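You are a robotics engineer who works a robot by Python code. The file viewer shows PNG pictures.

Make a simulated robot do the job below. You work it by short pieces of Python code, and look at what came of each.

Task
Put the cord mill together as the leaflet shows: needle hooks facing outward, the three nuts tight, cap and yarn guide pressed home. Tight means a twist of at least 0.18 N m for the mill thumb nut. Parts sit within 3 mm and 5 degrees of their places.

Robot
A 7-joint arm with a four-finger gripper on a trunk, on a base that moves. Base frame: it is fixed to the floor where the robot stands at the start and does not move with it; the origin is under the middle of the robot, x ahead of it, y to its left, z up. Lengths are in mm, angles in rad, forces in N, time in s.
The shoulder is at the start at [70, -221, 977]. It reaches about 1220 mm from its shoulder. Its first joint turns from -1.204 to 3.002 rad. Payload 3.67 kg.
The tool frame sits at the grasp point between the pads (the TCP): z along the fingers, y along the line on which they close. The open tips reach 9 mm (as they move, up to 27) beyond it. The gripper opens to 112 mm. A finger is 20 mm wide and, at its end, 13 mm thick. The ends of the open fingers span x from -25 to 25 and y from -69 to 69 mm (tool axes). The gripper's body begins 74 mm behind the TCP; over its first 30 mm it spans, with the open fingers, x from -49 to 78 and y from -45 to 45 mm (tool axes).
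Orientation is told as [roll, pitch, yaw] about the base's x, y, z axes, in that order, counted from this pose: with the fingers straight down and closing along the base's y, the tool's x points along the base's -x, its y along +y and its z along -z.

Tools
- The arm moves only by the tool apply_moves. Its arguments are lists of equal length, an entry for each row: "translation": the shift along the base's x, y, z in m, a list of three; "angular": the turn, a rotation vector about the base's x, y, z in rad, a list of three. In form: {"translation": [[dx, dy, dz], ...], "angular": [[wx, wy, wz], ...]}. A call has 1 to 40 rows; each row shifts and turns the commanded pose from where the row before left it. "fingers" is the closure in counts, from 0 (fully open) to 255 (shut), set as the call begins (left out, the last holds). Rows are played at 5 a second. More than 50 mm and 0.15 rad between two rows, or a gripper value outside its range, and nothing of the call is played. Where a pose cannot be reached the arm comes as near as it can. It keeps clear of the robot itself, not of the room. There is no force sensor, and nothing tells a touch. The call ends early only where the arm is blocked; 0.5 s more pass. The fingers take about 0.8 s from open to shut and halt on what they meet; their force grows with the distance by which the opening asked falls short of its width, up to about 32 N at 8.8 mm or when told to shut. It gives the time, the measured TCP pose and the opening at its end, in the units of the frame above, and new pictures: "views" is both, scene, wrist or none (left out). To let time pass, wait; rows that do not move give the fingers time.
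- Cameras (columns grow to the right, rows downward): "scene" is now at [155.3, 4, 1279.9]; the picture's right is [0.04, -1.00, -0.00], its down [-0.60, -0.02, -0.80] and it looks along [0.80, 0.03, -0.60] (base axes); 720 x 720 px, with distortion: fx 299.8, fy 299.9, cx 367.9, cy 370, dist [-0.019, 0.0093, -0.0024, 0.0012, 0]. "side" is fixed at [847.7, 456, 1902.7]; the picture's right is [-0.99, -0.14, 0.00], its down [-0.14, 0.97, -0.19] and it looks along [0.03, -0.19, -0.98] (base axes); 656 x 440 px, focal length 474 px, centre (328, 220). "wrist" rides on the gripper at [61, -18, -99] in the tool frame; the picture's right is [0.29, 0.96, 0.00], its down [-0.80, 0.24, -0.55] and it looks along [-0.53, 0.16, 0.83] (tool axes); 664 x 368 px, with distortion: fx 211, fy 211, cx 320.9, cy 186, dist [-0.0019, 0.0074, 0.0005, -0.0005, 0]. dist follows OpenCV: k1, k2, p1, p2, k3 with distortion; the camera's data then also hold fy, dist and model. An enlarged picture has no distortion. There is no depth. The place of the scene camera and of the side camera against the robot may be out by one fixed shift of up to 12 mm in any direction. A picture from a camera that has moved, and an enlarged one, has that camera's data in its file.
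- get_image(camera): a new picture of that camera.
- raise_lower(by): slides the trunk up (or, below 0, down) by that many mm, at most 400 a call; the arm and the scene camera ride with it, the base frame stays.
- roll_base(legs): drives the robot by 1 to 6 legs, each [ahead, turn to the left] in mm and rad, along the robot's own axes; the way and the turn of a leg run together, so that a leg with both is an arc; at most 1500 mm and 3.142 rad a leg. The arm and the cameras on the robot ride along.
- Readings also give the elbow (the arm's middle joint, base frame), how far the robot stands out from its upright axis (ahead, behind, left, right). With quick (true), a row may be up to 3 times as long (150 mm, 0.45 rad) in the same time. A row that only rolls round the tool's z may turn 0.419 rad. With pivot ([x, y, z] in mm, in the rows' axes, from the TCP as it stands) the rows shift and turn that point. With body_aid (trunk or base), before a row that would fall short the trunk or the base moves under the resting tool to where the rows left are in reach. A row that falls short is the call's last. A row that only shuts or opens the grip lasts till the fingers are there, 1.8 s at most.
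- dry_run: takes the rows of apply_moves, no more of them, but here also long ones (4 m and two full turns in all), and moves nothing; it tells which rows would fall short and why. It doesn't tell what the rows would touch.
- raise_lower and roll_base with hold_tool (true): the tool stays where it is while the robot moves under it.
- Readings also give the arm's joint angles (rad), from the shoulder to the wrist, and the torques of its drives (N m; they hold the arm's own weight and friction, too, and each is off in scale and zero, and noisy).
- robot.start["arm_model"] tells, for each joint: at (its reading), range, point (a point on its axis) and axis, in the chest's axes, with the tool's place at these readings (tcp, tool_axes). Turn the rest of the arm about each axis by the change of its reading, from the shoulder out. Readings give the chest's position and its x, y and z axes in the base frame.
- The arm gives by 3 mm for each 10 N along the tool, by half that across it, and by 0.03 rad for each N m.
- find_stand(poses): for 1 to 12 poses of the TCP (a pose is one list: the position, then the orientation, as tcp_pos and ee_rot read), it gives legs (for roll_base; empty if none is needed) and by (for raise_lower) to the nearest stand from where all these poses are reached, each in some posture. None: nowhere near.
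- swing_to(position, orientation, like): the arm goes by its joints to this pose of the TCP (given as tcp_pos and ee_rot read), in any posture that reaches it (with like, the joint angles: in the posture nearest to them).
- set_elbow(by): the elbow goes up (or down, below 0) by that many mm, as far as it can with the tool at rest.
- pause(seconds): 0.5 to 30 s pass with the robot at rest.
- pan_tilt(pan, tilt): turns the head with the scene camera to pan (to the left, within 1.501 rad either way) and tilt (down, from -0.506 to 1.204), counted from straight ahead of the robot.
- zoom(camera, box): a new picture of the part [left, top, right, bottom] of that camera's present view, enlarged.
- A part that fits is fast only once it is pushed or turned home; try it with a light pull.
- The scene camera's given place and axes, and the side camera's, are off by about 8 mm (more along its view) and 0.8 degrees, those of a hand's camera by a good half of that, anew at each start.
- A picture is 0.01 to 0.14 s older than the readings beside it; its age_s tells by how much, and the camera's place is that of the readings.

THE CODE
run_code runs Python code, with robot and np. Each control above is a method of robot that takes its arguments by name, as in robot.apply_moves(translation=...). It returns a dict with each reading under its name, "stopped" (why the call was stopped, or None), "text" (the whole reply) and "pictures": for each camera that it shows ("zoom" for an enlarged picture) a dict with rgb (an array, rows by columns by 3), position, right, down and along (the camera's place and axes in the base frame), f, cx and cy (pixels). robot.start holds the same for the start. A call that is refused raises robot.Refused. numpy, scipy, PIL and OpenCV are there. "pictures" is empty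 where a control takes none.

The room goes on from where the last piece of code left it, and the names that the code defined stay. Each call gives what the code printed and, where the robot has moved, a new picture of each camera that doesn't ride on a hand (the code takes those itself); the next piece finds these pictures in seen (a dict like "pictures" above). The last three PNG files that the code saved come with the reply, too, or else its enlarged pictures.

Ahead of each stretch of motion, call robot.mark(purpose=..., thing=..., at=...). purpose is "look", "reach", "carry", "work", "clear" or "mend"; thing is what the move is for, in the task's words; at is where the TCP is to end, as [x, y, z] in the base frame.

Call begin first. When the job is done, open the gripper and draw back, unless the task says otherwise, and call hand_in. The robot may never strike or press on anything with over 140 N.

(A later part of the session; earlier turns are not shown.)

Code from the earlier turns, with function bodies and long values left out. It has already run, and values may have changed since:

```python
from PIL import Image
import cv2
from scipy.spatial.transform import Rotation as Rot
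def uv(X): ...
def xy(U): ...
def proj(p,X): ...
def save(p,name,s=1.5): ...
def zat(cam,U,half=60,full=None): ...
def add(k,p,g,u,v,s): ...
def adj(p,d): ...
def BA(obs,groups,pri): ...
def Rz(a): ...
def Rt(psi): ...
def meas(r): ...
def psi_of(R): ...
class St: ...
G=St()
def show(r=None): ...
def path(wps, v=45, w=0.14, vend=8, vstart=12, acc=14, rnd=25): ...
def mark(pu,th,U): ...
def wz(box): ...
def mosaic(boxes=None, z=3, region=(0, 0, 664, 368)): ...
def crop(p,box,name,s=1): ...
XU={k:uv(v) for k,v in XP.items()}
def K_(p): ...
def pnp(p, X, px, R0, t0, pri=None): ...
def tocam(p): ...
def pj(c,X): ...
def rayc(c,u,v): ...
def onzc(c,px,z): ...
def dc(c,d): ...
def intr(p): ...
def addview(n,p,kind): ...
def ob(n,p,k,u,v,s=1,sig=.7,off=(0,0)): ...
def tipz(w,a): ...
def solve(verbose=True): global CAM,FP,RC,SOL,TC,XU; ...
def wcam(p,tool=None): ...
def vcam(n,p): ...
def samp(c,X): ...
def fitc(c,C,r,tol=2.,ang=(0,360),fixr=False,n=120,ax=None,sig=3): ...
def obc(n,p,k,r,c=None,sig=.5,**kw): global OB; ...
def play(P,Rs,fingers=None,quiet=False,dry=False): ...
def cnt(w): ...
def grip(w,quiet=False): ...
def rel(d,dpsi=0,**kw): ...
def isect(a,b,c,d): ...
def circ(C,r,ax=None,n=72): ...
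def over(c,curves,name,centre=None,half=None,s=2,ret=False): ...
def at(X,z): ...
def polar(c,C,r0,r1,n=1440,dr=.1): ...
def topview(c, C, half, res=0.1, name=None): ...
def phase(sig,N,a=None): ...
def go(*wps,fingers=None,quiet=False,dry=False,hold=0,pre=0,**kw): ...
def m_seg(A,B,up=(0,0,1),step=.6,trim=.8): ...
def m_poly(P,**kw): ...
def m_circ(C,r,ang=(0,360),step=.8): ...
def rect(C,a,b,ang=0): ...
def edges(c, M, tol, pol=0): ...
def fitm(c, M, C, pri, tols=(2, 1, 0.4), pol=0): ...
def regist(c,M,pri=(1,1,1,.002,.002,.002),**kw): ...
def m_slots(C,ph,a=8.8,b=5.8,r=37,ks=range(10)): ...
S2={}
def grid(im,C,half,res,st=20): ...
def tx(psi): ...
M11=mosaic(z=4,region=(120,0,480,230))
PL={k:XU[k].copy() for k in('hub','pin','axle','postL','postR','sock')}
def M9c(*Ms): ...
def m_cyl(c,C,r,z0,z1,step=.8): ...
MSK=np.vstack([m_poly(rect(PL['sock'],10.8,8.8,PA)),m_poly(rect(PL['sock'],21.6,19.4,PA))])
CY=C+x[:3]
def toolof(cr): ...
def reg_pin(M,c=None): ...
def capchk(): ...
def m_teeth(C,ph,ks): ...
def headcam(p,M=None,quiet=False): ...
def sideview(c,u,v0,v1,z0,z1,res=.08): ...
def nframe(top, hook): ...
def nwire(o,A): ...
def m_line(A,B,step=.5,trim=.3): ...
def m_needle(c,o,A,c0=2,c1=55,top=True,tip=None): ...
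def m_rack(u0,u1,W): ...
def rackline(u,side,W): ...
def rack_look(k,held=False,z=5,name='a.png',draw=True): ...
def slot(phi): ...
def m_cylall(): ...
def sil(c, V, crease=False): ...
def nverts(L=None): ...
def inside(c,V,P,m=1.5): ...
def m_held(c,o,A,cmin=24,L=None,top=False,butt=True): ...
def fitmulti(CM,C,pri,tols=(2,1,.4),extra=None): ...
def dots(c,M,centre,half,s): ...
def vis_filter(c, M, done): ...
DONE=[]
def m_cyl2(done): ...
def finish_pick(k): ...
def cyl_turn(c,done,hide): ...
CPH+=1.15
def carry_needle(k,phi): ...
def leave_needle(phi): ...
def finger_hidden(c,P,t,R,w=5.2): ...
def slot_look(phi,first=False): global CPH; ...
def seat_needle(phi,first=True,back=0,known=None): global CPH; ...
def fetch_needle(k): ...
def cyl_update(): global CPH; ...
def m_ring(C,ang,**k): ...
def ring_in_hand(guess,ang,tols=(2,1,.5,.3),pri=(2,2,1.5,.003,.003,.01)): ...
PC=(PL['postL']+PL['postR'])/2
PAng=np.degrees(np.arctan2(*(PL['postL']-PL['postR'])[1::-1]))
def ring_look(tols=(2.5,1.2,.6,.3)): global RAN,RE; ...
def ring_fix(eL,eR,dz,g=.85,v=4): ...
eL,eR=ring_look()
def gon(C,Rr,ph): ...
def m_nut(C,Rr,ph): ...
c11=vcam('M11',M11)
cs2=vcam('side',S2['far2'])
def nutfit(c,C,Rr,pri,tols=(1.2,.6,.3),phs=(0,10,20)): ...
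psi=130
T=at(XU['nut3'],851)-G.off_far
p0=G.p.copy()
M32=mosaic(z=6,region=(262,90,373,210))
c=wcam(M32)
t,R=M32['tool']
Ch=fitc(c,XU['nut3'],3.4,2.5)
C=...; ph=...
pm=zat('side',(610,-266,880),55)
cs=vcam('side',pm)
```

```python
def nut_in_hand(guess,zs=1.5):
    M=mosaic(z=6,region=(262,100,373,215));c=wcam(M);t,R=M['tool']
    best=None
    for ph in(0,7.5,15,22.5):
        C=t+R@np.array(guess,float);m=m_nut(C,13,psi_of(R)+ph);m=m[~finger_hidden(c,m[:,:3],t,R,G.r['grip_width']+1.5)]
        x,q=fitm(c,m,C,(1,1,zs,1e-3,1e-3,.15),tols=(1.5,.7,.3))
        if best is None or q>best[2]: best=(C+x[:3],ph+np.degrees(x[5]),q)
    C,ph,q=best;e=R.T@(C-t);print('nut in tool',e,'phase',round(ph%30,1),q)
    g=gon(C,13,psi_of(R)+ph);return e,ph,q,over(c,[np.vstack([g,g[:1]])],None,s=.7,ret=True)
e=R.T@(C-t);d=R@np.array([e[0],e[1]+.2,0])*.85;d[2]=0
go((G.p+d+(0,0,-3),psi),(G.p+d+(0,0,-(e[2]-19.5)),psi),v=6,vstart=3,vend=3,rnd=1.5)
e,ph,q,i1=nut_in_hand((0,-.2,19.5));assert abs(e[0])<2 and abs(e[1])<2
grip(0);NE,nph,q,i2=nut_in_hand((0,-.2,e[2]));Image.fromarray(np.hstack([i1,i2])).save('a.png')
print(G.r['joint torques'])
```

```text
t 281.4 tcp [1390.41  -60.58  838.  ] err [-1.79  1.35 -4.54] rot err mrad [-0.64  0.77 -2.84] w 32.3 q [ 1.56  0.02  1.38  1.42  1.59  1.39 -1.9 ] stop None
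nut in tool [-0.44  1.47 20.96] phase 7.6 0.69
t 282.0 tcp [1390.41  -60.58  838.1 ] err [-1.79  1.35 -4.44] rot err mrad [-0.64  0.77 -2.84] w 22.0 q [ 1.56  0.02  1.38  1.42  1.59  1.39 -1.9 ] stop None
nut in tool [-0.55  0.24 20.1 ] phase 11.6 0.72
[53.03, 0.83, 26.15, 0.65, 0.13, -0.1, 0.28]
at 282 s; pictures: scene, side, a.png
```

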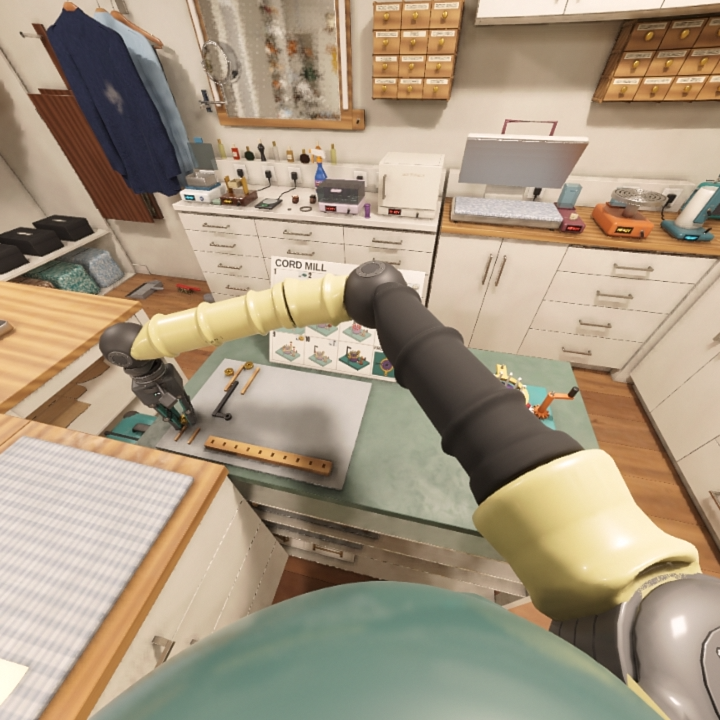

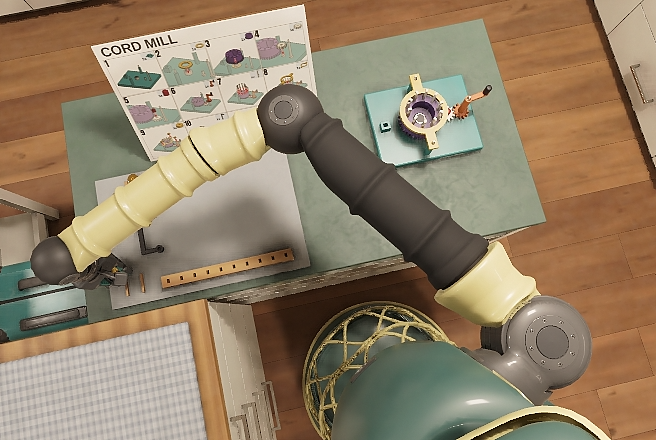

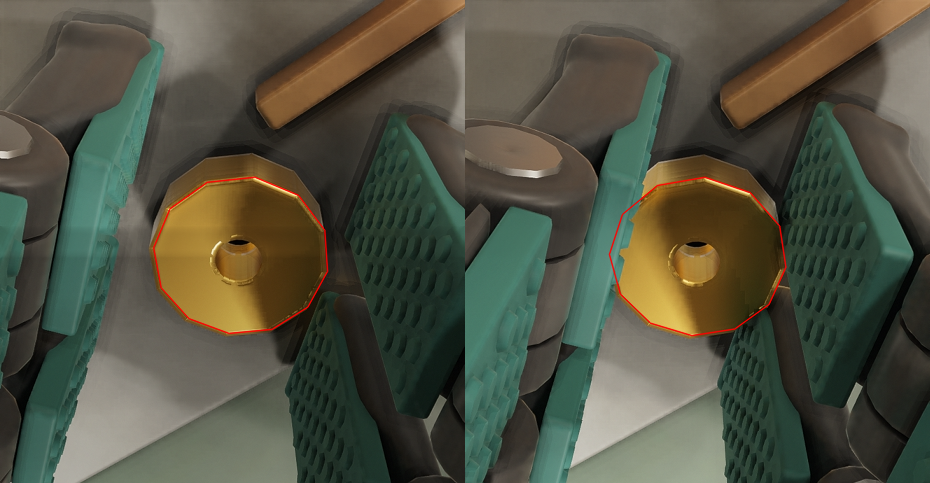

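```python
pm=zat('side',(620,-262,870),55);cs=vcam('side',pm)
cs,x,q=regist(cs,M9c(MSK,m_circ(PL['hub'],11),m_circ(at(PL['pin'],851.4),3.65,(90,270),step=.3),m_circ(PL['axle'],2.1,step=.2),m_circ(PL['postL'],2.1,step=.2),m_circ(PL['postR'],2.1,step=.2)),pri=(.3,.3,.3,.0005,.0005,.0005),tols=(1,.5,.3));print(x,q)
RG=at(PC,885.8);x,q=fitm(cs,vis_filter(cs,m_ring(RG,PAng),DONE),RG,(.4,.4,1,.003,.003,.004),tols=(1.5,.7,.3));RG=RG+x[:3];RGA=PAng+np.degrees(x[5]);print(RG,RGA,x[3:]*1e3,q)
for k in('postL','postR','axle'): print(k,fitc(cs,PL[k],2.1,.6)[0]-PL[k])
psi=147;T=at(PL['postL'],934)-(-1,0,-4.5)
mark('carry','first nut',at(T,917));p0=G.p.copy()
go((at(p0,900),G.psi),(at(p0,965)+(-60,-10,0),G.psi+2),(at(T,972),psi),(T,psi),rnd=25,vend=4,vstart=6,acc=10)
def needle_hid(c,m):
    for ph in DONE:
        o,A=nframe(slot(ph)+(0,0,41.5),ph+CPH)
        if len(m): m=m[~inside(c,o+nverts(28)[0]@A.T,m[:,:3],5)]
    return m
def hand_hidden(c,P,t,R,w):
    o=R.T@(c['t']-t);D=(P-t)@R-o;hid=finger_hidden(c,P,t,R,w)
    for lo,hi in (((-30,w/2,-75),(30,w/2+25,-8)),((-30,-w/2-25,-75),(30,-w/2,-8)),((-50,-48,-260),(38,48,-68))):
        a=(np.array(lo)-o)/D;b=(np.array(hi)-o)/D;t0=np.minimum(a,b).max(1);t1=np.maximum(a,b).min(1);hid|=(t0<t1)&(t0<.999)&(t1>0)
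    return hid
def nut_look(st,extra=None,hz=True):
    S=PL[st];M=mosaic(z=4,region=(110,0,600,260));c=wcam(M);t,R=M['tool'];w=G.r['grip_width']
    Cn=t+R@NE;V=np.vstack([circ(Cn,14.5),circ(Cn-(0,0,11),14.5)])
    m=M9c(m_ring(RG,RGA,hr=.01),MSK) if extra is None else M9c(m_ring(RG,RGA,hr=.01),extra)
    m=needle_hid(c,m[~hand_hidden(c,m[:,:3],t,R,w)&~inside(c,V,m[:,:3],12)]);u_=pj(c,m[:,:3]);m=m[(u_>15).all(1)&(u_<np.array(c['rgb'].shape[1::-1])-15).all(1)&(((m[:,:3]-c['t'])@c['R'][2])>20)]
    cr,x,q=regist(c,m,pri=(2,2,2,.002,.002,.002),tols=(3,1.5,.7,.3));t2,R2=toolof(cr);Cn=t2+R2@NE
    pm=zat('scene',at(S,890)+(10,-10,0),60);ch=headcam(pm,None,True);mh=M9c(m_ring(RG,RGA,hr=.01),MSK);mh=needle_hid(ch,mh[~hand_hidden(ch,mh[:,:3],t2,R2,w)])
    ch,xh,qh=regist(ch,mh,pri=(.7,.7,.7,.001,.001,.001),tols=(1.5,.7,.4))
    print('reg',q,len(m),qh,'off',t2-G.p,'NUT TOP-STUD',Cn-S,'tilt',R2[:2,2]*1e3,'q7',G.r['joint angles'][6],'tq',np.array(G.r['joint torques'])[[2,6]])
    i1=cv2.resize(dots(cr,np.vstack([m[:,:3],circ(Cn,3.5,n=30)]),Cn,(620,380),1),None,fx=.75,fy=.75,interpolation=cv2.INTER_AREA)
    i2=over(ch,[circ(Cn,13),circ(Cn-(0,0,10),13),circ(S,2.1)],None,S+(0,0,3),57,5,True)
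    Image.fromarray(np.hstack([i1,i2])).save('a.png');G.last=dict(cr=cr,ch=ch,t=t2,R=R2)
    return Cn-S
NE=np.array([0,-.1,19.2]);e=nut_look('postL')
```

```text
[-0.01  0.04 -0.02  0.1   0.13  0.29] 0.88
[ 631.76 -265.04  885.9 ] 89.94462357330458 [-2.59  3.47 -4.46] 0.89
postL [0.02 0.05 0.  ]
postR [-0.03  0.07  0.  ]
axle [-0.04 -0.03  0.  ]
t 287.3 tcp [ 628.98 -185.43  932.9 ] err [-3.58  0.27 -5.6 ] rot err mrad [-1.13  1.93 -1.54] w 22.0 q [ 1.86  1.7   1.29  2.42  1.55  1.6  -2.88] stop None
reg 0.99 190 0.98 off [-3.28 -0.47 -6.83] NUT TOP-STUD [-2.37 -0.55 14.56] tilt [-1.73  0.27] q7 -2.88 tq [19.27  0.27]
at 287 s; pictures: scene, side, a.png
```

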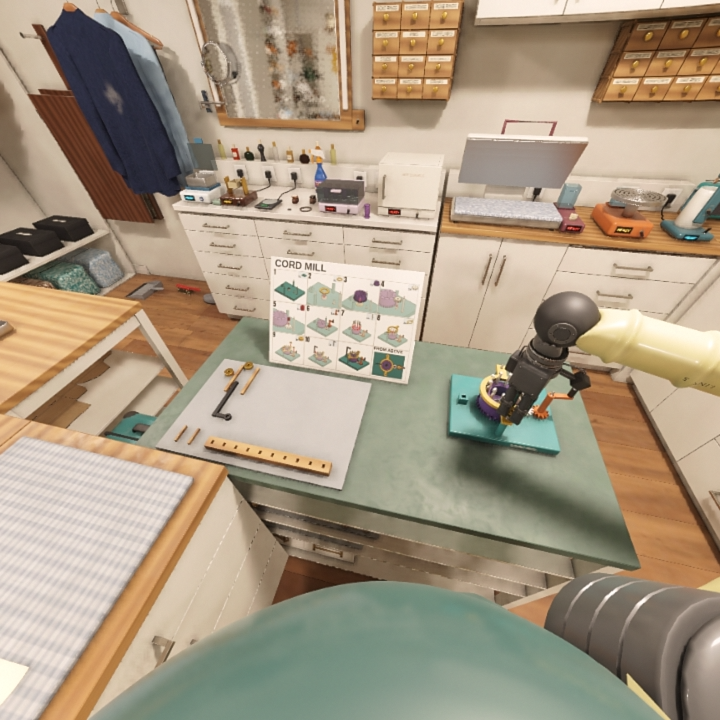

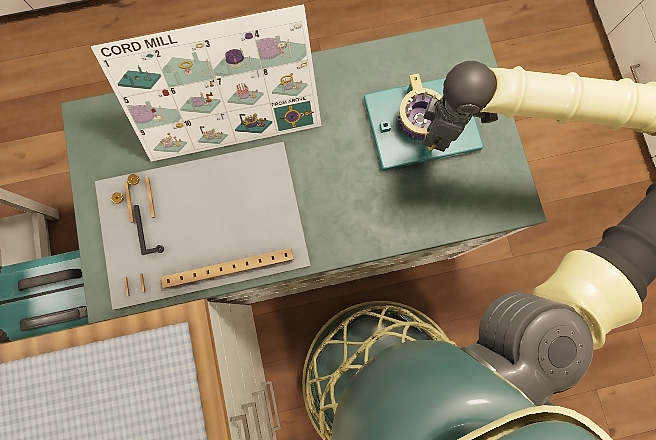

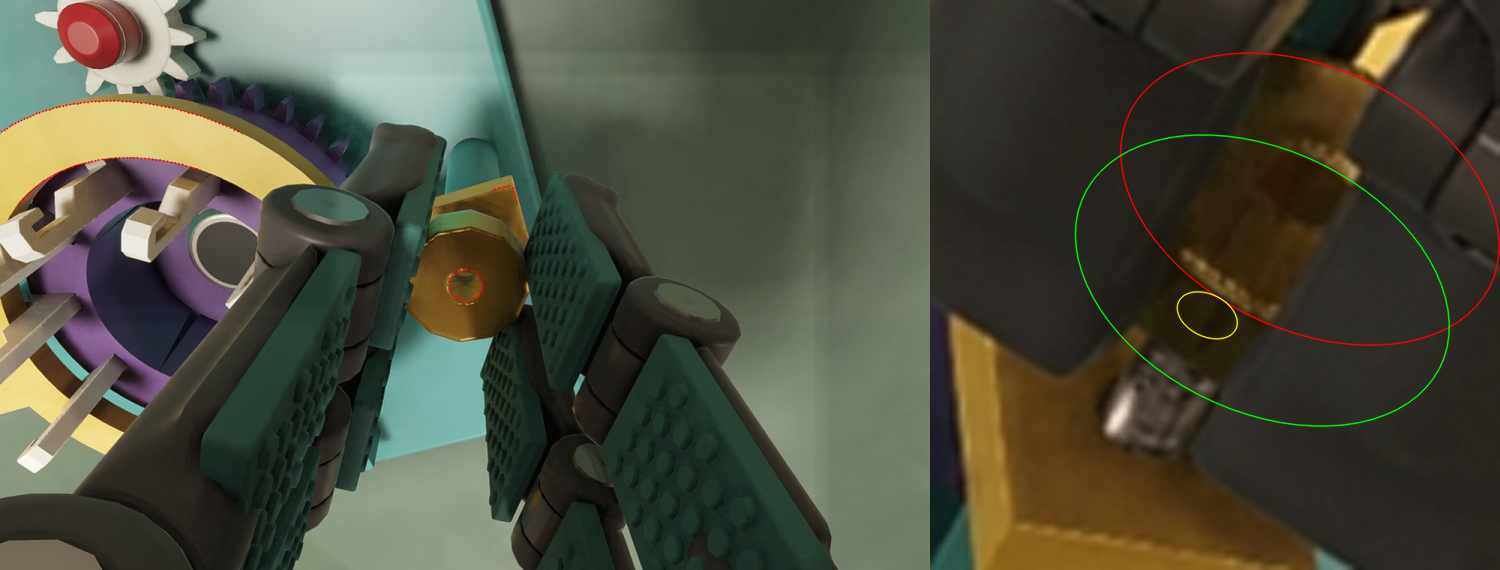

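```python
def hand_hidden(c,P,t,R,w):
    o=R.T@(c['t']-t);D=(P-t)@R-o;hid=finger_hidden(c,P,t,R,w);B=[((-30,w/2+1,-32),(30,w/2+24,-8)),((-30,-w/2-24,-32),(30,-w/2-1,-8)),((-27,w/2-2,-75),(27,w/2+20,-30)),((-27,-w/2-20,-75),(27,-w/2+2,-30)),((-50,-48,-260),(36,48,-70))]
    for lo,hi in B:
        a=(np.array(lo)-o)/D;b=(np.array(hi)-o)/D;t0=np.minimum(a,b).max(1);t1=np.maximum(a,b).min(1);hid|=(t0<t1)&(t0<.999)&(t1>0)
    return hid
def under_ring(c_,P):
    h=np.zeros(len(P),bool)
    for dz in(0,-4,-8):
        z=RG[2]+dz;Q=c_['t']+(P-c_['t'])*((z-c_['t'][2])/(P[:,2]-c_['t'][2]))[:,None];L=(Q-RG)@Rz(np.radians(RGA));r_=np.hypot(L[:,0],L[:,1])
        h|=(P[:,2]<z-.5)&(((r_>42)&(r_<56.5))|((np.abs(L[:,1])<12.5)&(r_>50)&(np.abs(L[:,0])<93.5)))
    return h
CAPT=at(PL['pin'],851.4)
def landmarks(c,t,R,w,Cn=None,skip=()):
    mr=m_ring(RG,RGA,hr=.01);tab=np.linalg.norm(mr[:,:2]-RG[:2],axis=1)>56
    m=M9c(mr,mr[tab],mr[tab],MSK,m_circ(CAPT,3.65,step=.2),m_circ(PL['hub'],11,step=.5))
    for k in('postL','postR'): m=M9c(m,m_cyl(c,PL[k],8,826,870))
    m=m[~under_ring(c,m[:,:3])&(((m[:,:3]-c['t'])@c['R'][2])>20)]
    hid=hand_hidden(c,m[:,:3],t,R,w)|(inside(c,np.vstack([circ(CY,46),circ(CY-(0,0,46),46)]),m[:,:3])&(m[:,2]<870)&(np.linalg.norm(m[:,:2]-CY[:2],axis=1)>20))
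    for Cn_ in ([] if Cn is None else [Cn])+list(skip): hid|=inside(c,np.vstack([circ(Cn_,13.3),circ(Cn_-(0,0,10),13.3)]),m[:,:3],3)
    m=needle_hid(c,m[~hid]);u_=pj(c,m[:,:3]);return m[(u_>12).all(1)&(u_<np.array(c['rgb'].shape[1::-1])-12).all(1)]
NUTS=[]
def nut_look(st,M=None,draw=True):
    S=PL[st];M=M or mosaic(z=4,region=(110,0,600,260));c=wcam(M);t,R=M['tool'];w=G.r['grip_width'];cr=c;t2,R2=t,R
    for tols in((3,1.5),(1.2,.6,.3)):
        m=landmarks(cr,t2,R2,w,t2+R2@NE,NUTS);cr,x,q=regist(cr,m,pri=(2,2,2,.002,.002,.002),tols=tols);t2,R2=toolof(cr)
    Cn=t2+R2@NE
    print('reg',q,len(m),'off',t2-G.p,'NUT TOP-STUD',Cn-S,'tilt',R2[:2,2]*1e3,'q7',G.r['joint angles'][6],'tq',np.array(G.r['joint torques'])[[2,6]])
    G.last=dict(cr=cr,t=t2,R=R2,M=M)
    if draw:
        pm=zat('scene',at(S,890)+(10,-10,0),60);ch=headcam(pm,None,True);ch,xh,qh=regist(ch,landmarks(ch,t2,R2,w,Cn,NUTS),pri=(.7,.7,.7,.001,.001,.001),tols=(1.5,.7,.4));G.last['ch']=ch
        i1=cv2.resize(dots(cr,np.vstack([m[:,:3],circ(Cn,3.5,n=30)]),Cn,(620,400),1),None,fx=.6,fy=.6,interpolation=cv2.INTER_AREA)
        i2=over(ch,[circ(Cn,13),circ(Cn-(0,0,9.3),13),circ(S,2.1)],None,S+(0,0,3),48,5,True)
        Image.fromarray(np.hstack([i1,i2])).save('a.png')
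    return Cn-S
e=nut_look('postL')
```

```text
reg 0.72 534 off [-3.17 -1.15 -7.38] NUT TOP-STUD [-2.24 -1.18 14.  ] tilt [-0.47  2.89] q7 -2.88 tq [19.27  0.27]
at 287 s; pictures: a.png
```

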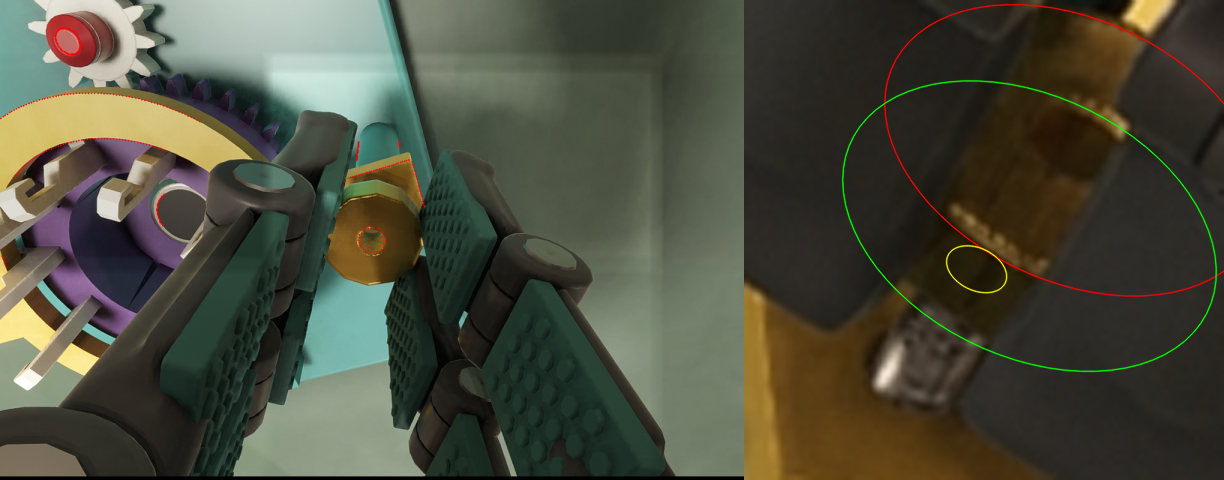

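```python
def nut_fix(e,dz,g=.8,v=4):
    d=np.r_[-g*e[:2],0];go((G.p+d+(0,0,-min(.6*dz,2)),G.psi),(G.p+d+(0,0,-dz),G.psi),v=v,vstart=2.5,vend=2,rnd=1,quiet=True)
nut_fix(e,3.2);e=nut_look('postL',draw=False)
assert np.linalg.norm(e[:2])<1.1
nut_fix(e,6,g=.7,v=2.5);e=nut_look('postL')
```

```text
reg 0.72 540 off [-2.35 -1.24 -7.06] NUT TOP-STUD [ 0.37 -0.34 11.12] tilt [-0.63  2.2 ] q7 -2.873 tq [20.83  0.46]
reg 0.68 473 off [-2.2  -0.87 -6.38] NUT TOP-STUD [0.26 0.27 5.8 ] tilt [-0.8   2.51] q7 -2.873 tq [22.12  0.37]
at 289 s; pictures: scene, side, a.png
```

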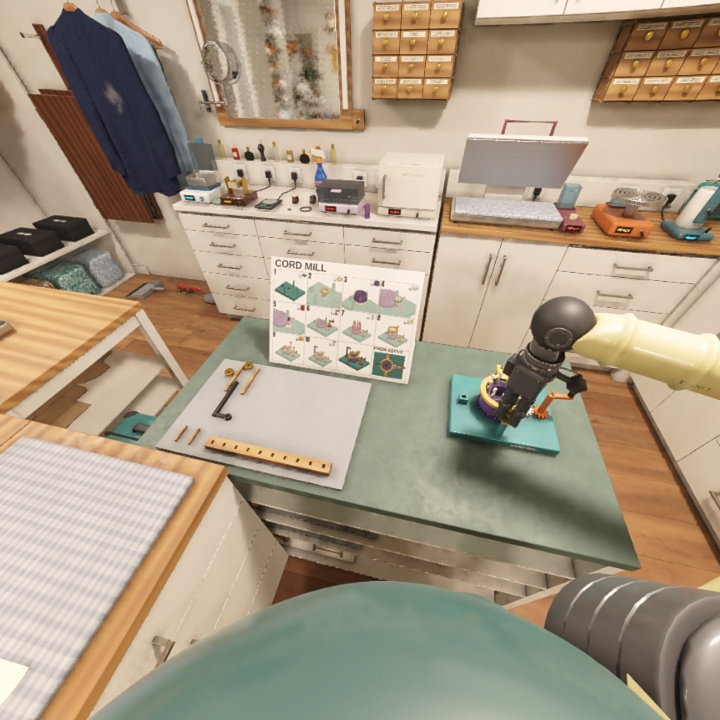

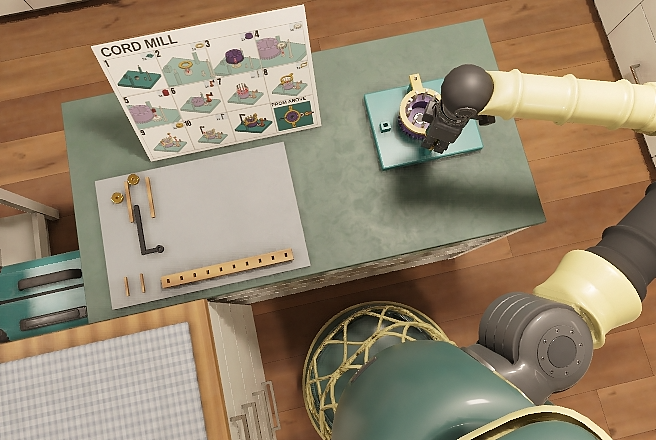

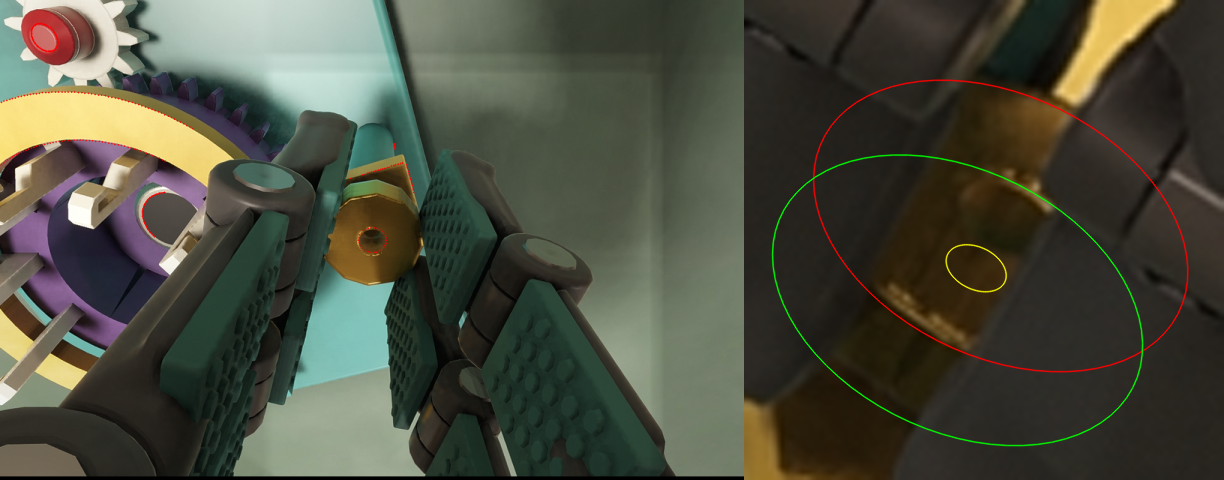

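```python
rel((-.15,-.15,-3.5),v=2,vstart=2,vend=2,quiet=True);e=nut_look('postL');print(G.r['joint torques'])
```

```text
reg 0.87 433 off [-1.42 -0.93 -6.63] NUT TOP-STUD [0.84 0.08 2.06] tilt [-3.25  3.09] q7 -2.873 tq [21.31  0.35]
[14.42, -6.34, 21.31, 1.86, -0.08, -0.27, 0.35]
at 290 s; pictures: scene, side, a.png
```

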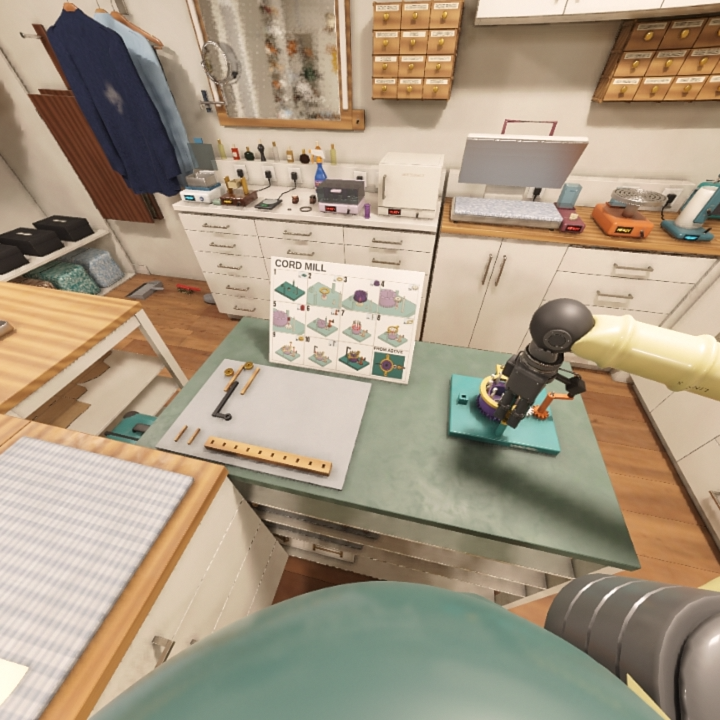

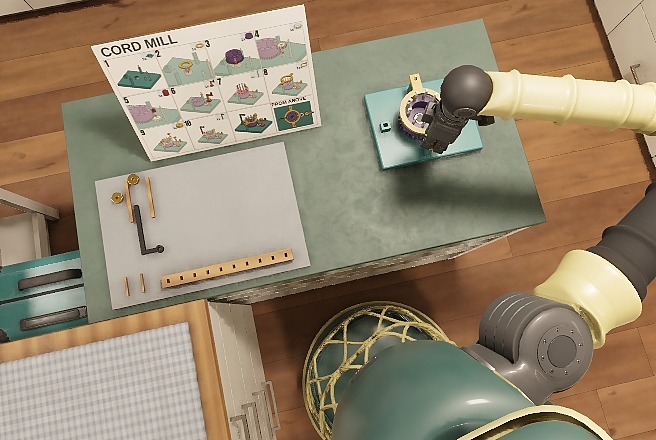

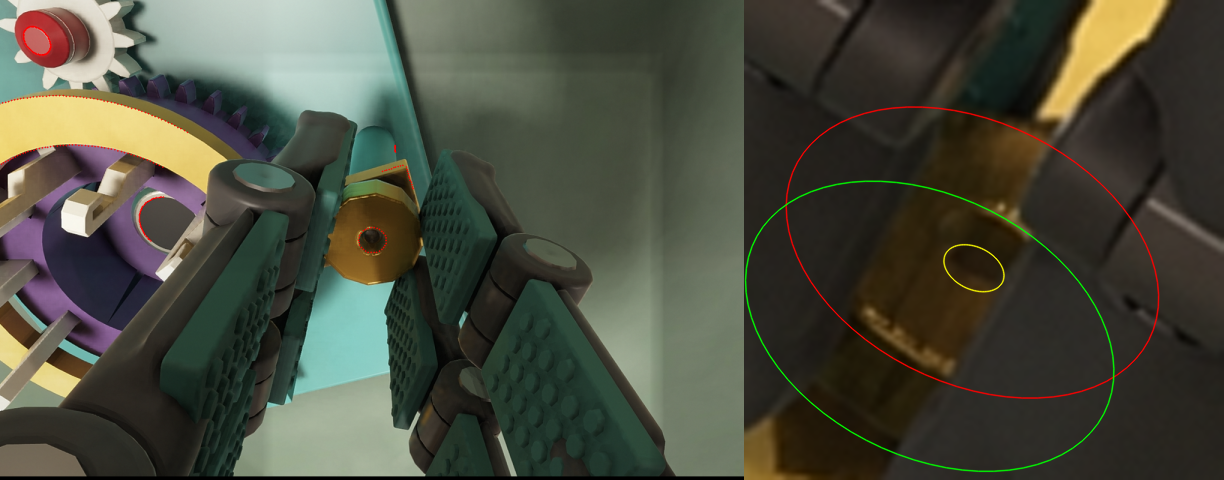

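```python
rel((-.3,0,-3),v=2,vstart=2,vend=2,quiet=True);e=nut_look('postL');print(G.r['joint torques'])
```

```text
reg 0.86 436 off [-1.07 -0.91 -3.64] NUT TOP-STUD [0.88 0.1  2.05] tilt [-3.99  3.26] q7 -2.871 tq [18.65  0.57]
[10.64, -6.12, 18.65, 2.91, 0.29, -1.09, 0.57]
at 291 s; pictures: scene, side, a.png
```

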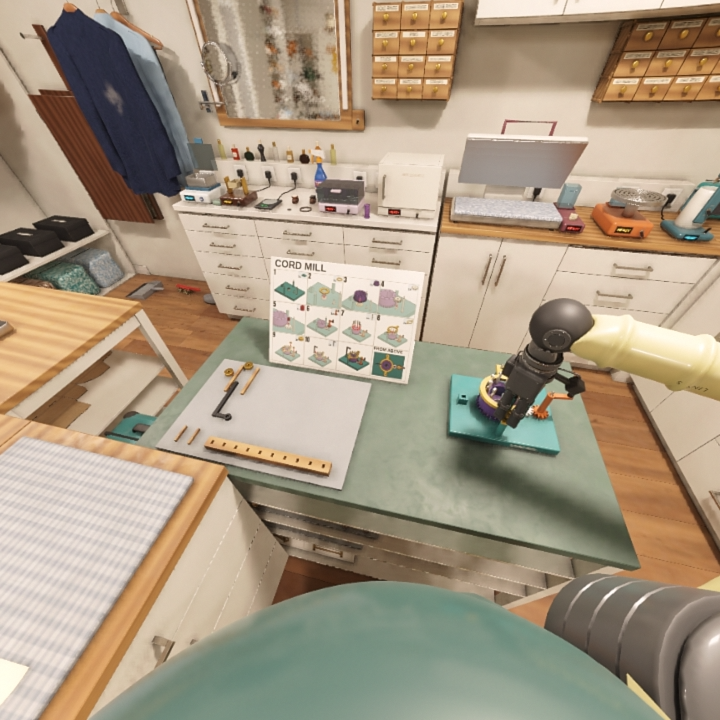

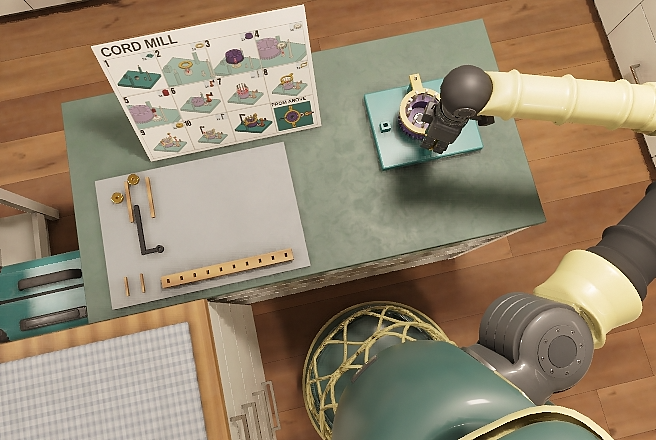

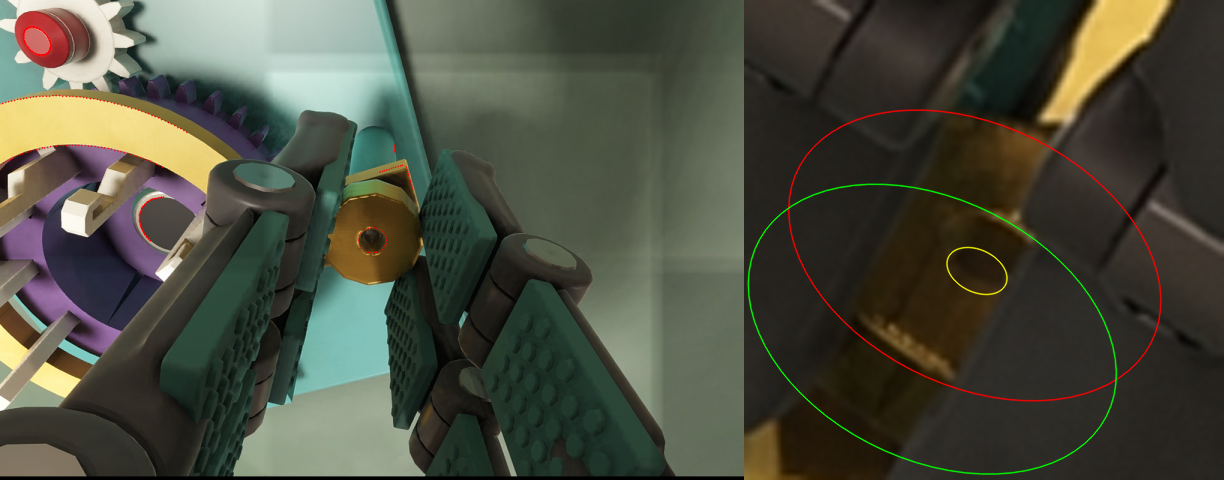

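```python
def twist(deg,step=8,dz=0,d=(0,0),fingers=None,pre=0):
    n=int(np.ceil(abs(deg)/step));f=np.arange(1,n+1)/n
    P=[G.p.copy()]*pre+[G.p+np.array([d[0]*a,d[1]*a,dz*a]) for a in f];ps=[G.psi]*pre+[G.psi-deg*a for a in f]
    play(P,[Rt(a) for a in ps],quiet=True,fingers=fingers);G.psi=ps[-1]
    p,R=meas(G.r);lag=Rot.from_matrix(R@G.R.T).as_rotvec()[2]*1e3
    print('psi %.1f q7 %.3f tq7 %.2f tq3 %.1f lag %.1f mrad w %.1f err'%(G.psi,G.r['joint angles'][6],G.r['joint torques'][6],G.r['joint torques'][2],lag,G.r['grip_width']),p-G.p)
mark('work','first nut',G.p+(0,0,-5))
twist(90);e=nut_look('postL');nut_in_hand(NE,.5);None
```

```text
psi 57.0 q7 -1.311 tq7 0.19 tq3 17.1 lag 1.3 mrad w 22.0 err [-2.31  0.39 -3.2 ]
reg 0.81 220 off [-2.02 -1.1  -3.22] NUT TOP-STUD [0.07 0.08 2.46] tilt [5.08 5.17] q7 -1.311 tq [17.14  0.19]
nut in tool [-0.03 -0.18 18.55] phase 11.6 0.81
at 294 s; pictures: scene, side, a.png
```

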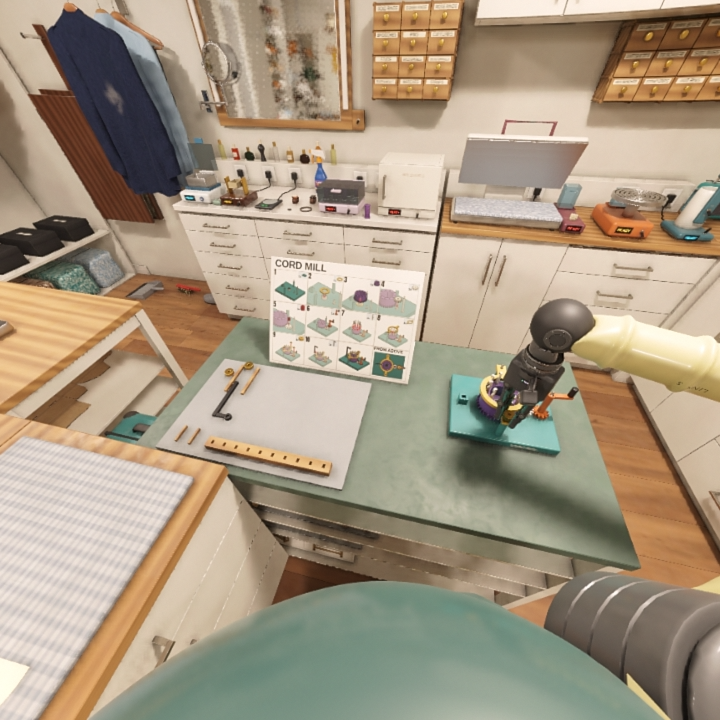

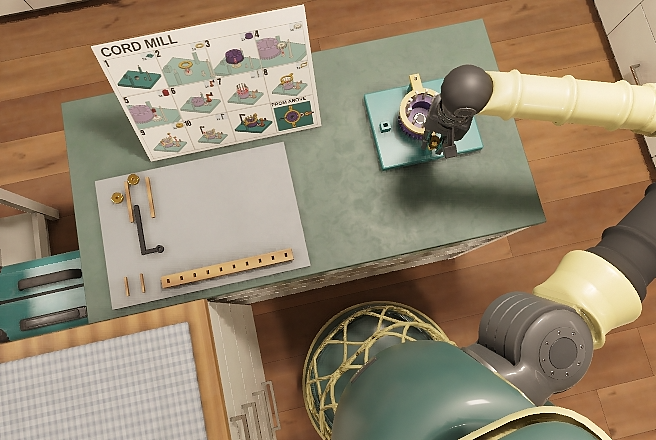

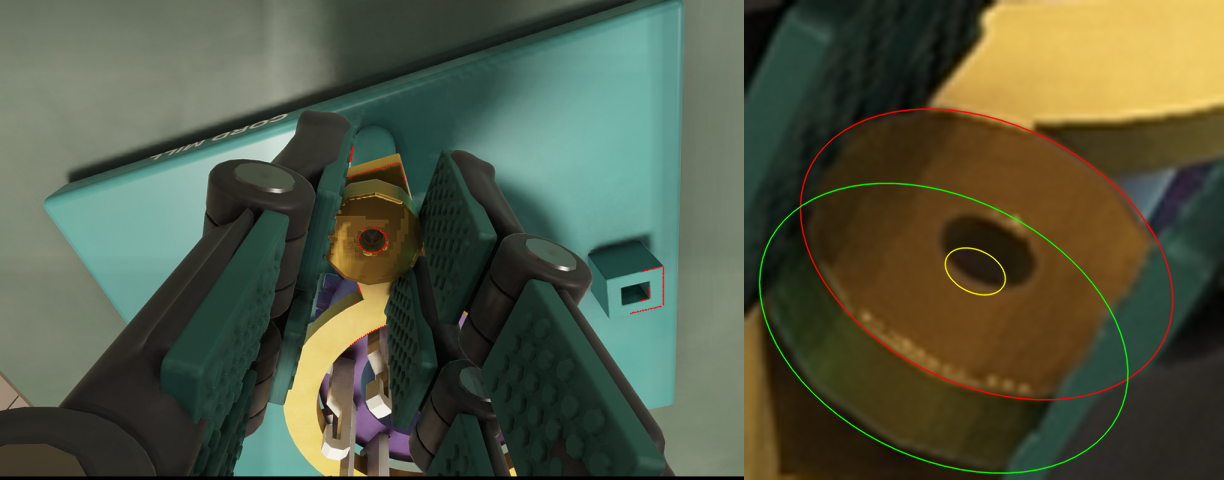

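```python
mark('work','first nut',G.p)
twist(120,step=10,dz=-0.3)
e,ph,q,img=nut_in_hand(NE)
d=nut_look('postL')
```

```text
psi -63.0 q7 0.789 tq7 0.38 tq3 19.7 lag 0.5 mrad w 22.0 err [-3.44  0.81 -4.3 ]
nut in tool [ 0.04 -0.21 18.39] phase 11.8 0.8
reg 0.95 539 off [-2.34 -1.34 -3.74] NUT TOP-STUD [-0.23 -0.26  1.64] tilt [-3.07  0.12] q7 0.789 tq [19.69  0.38]
at 296 s; pictures: scene, side, a.png
```

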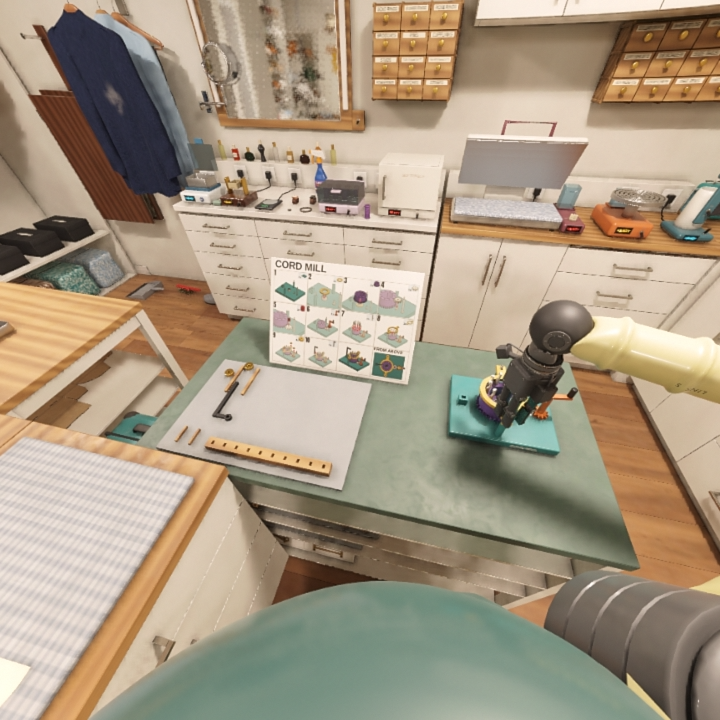

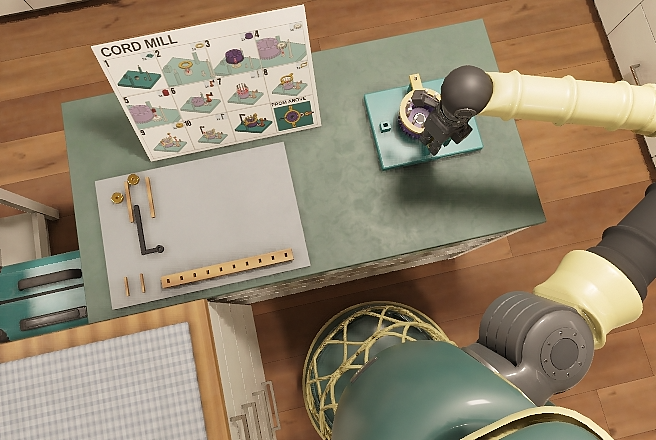

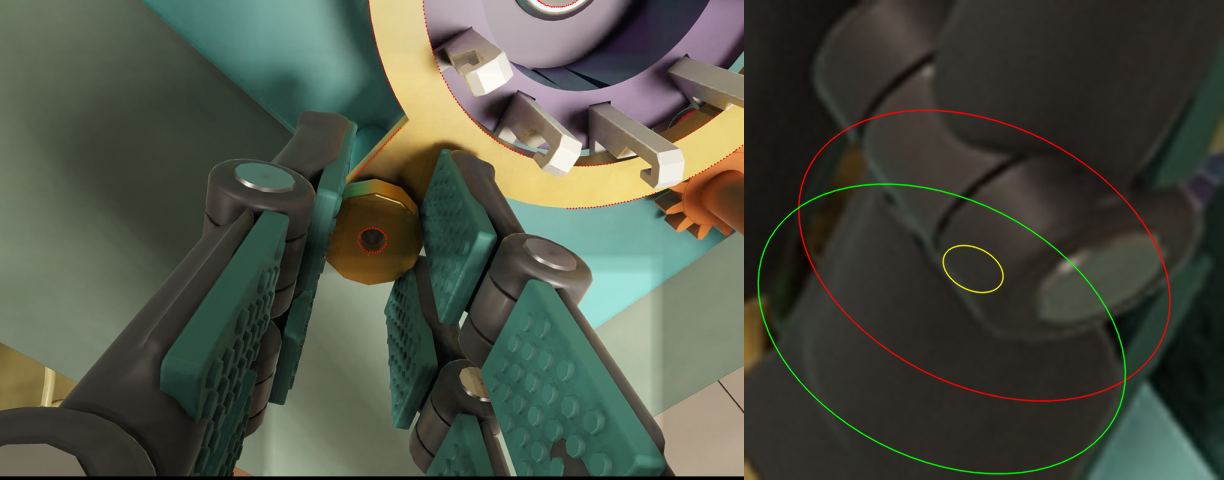

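```python
twist(118,step=10,dz=-0.3)
e,ph,q,img=nut_in_hand(NE)
d=nut_look('postL')
```

```text
psi -181.0 q7 2.843 tq7 0.36 tq3 18.9 lag 3.0 mrad w 22.0 err [-3.51  0.62 -4.3 ]
nut in tool [-1.74  0.63 21.52] phase 11.8 0.6
reg 0.9 439 off [-1.99 -0.89 -4.11] NUT TOP-STUD [0.07 0.09 0.98] tilt [-0.9   2.83] q7 2.843 tq [18.85  0.36]
at 299 s; pictures: scene, side, a.png
```

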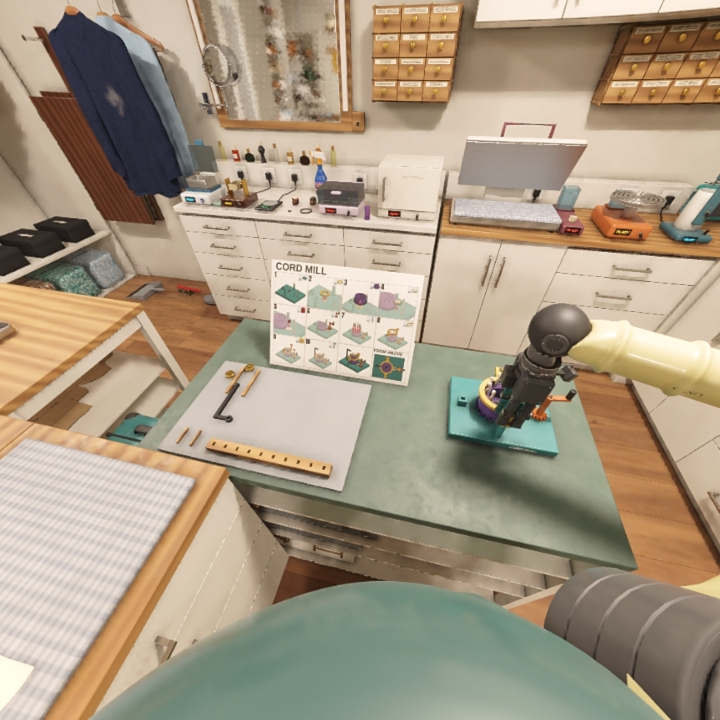

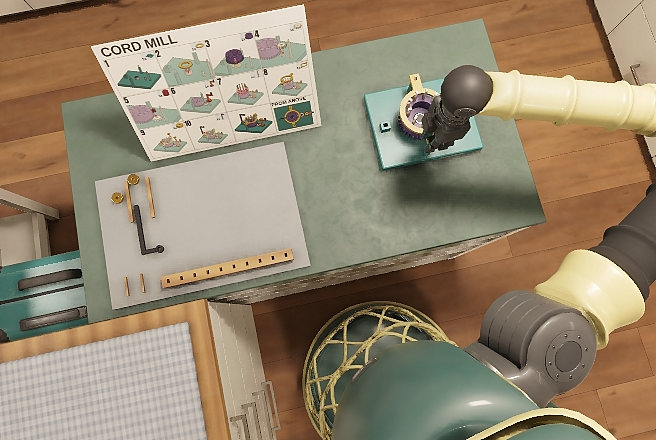

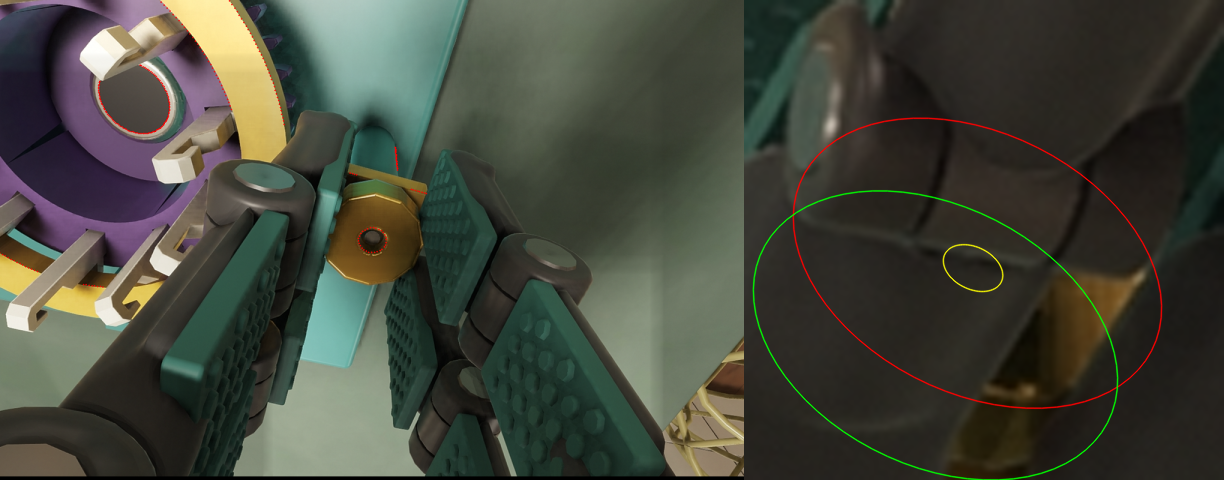

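```python
def spin(deg,step=20,fingers=None,pre=0,quiet=True):
    # pure roll, clockwise positive, eased at both ends
    n=int(np.ceil(abs(deg)/step))+1;w=np.ones(n);w[0]=w[-1]=.5;f=np.cumsum(w)/w.sum()
    ps=[G.psi]*pre+[G.psi-deg*a for a in f]
    play([G.p.copy()]*len(ps),[Rt(a) for a in ps],quiet=True,fingers=fingers);G.psi=ps[-1]
    return stat()
def stat():
    p,R=meas(G.r);lag=Rot.from_matrix(R@G.R.T).as_rotvec()[2]*1e3
    print('psi %.1f q7 %.3f tq7 %.2f tq3 %.1f lag %.1f mrad w %.1f err'%(G.psi,G.r['joint angles'][6],G.r['joint torques'][6],G.r['joint torques'][2],lag,G.r['grip_width']),p-G.p)
    return lag,G.r['joint torques'][6]
mark('work','first nut',G.p+(0,0,1.2))
play([G.p+(0,0,.6),G.p+(0,0,1.2),G.p+(0,0,1.2)],[G.R]*3,fingers=cnt(30),quiet=True);stat()
e,ph,q,img=nut_in_hand(NE+(0,0,-1))
print(robot.dry_run(translation=[[0,0,0]]*3,angular=[[0,0,.35]]*3)['text'])
d=nut_look('postL')
```

```text
psi -181.0 q7 2.845 tq7 0.33 tq3 19.9 lag 3.0 mrad w 29.7 err [-1.49  1.15 -4.8 ]
nut in tool [-0.23  0.26 19.6 ] phase 13.1 0.52
every row is in reach
reg 0.84 490 off [-1.3  -0.97 -5.51] NUT TOP-STUD [0.75 0.   0.78] tilt [-1.34  2.3 ] q7 2.845 tq [19.87  0.33]
at 300 s; pictures: scene, side, a.png
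```

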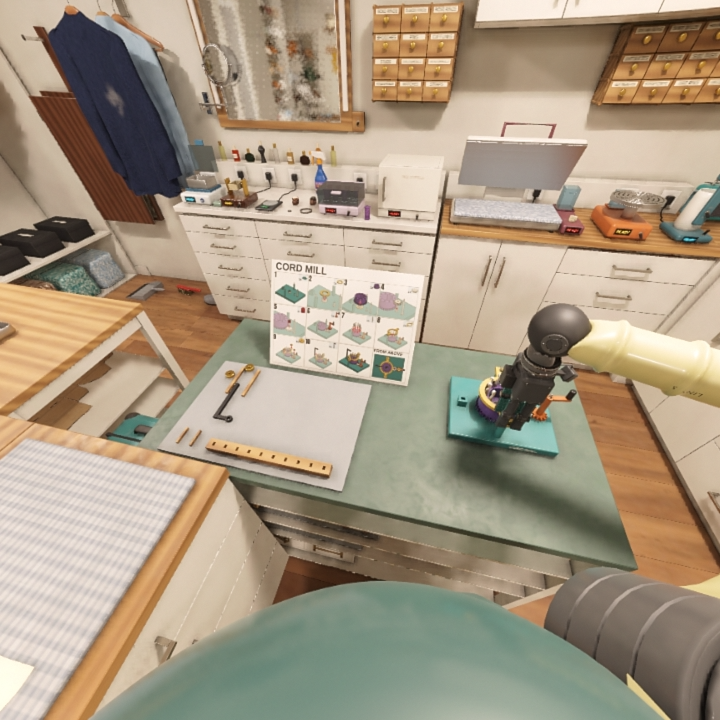

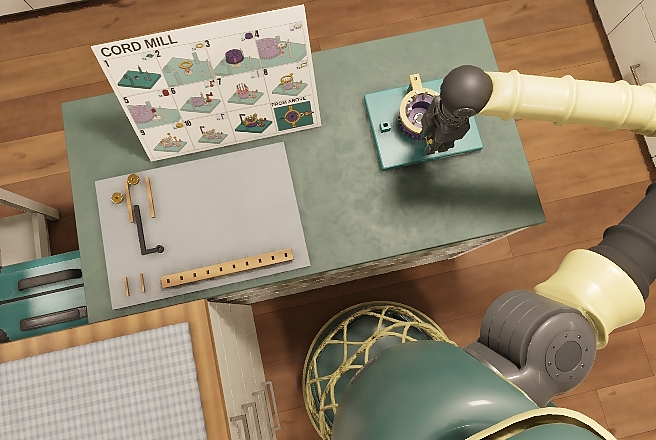

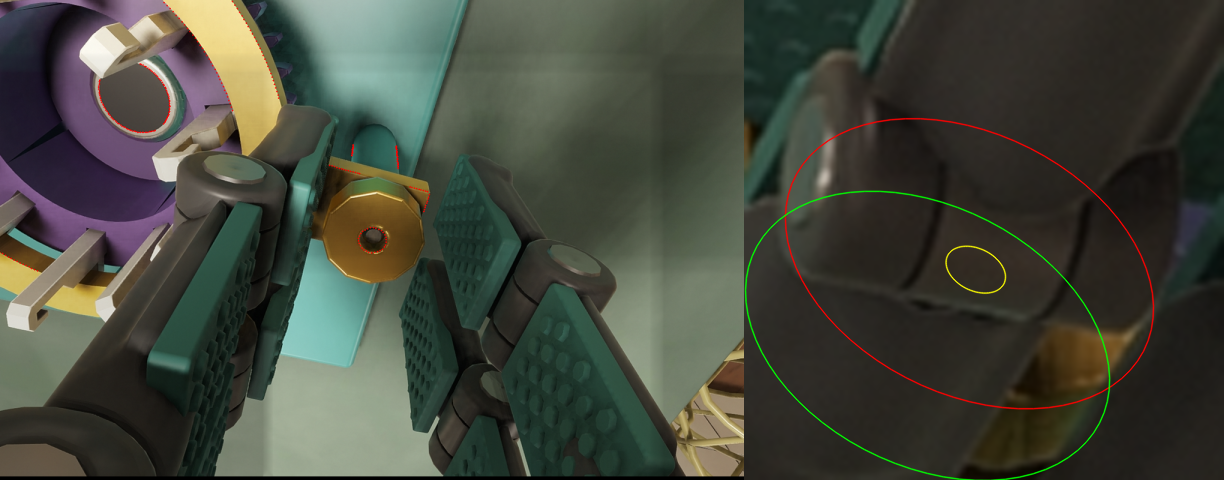

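```python
spin(-300)
play([G.p],[G.R],fingers=cnt(17.5),quiet=True);stat()
e,ph0,q,img=nut_in_hand(NE)
twist(45,step=9,dz=-0.25)
e,ph,q,img=nut_in_hand(NE)
d=nut_look('postL')
```

```text
psi 119.0 q7 -2.393 tq7 0.37 tq3 21.6 lag 2.1 mrad w 29.7 err [-2.18  0.45 -4.7 ]
psi 119.0 q7 -2.395 tq7 0.29 tq3 21.1 lag 4.1 mrad w 22.6 err [-2.19  0.13 -4.7 ]
nut in tool [ 0.16 -0.21 17.55] phase 11.6 0.73
psi 74.0 q7 -1.604 tq7 0.23 tq3 22.6 lag -1.4 mrad w 22.6 err [-2.23  0.04 -4.55]
nut in tool [ 0.22 -0.27 17.53] phase 11.4 0.84
reg 0.81 139 off [-1.97  0.32 -3.32] NUT TOP-STUD [0.06 1.48 2.71] tilt [2.03 5.26] q7 -1.604 tq [22.58  0.23]
at 306 s; pictures: scene, side, a.png
```

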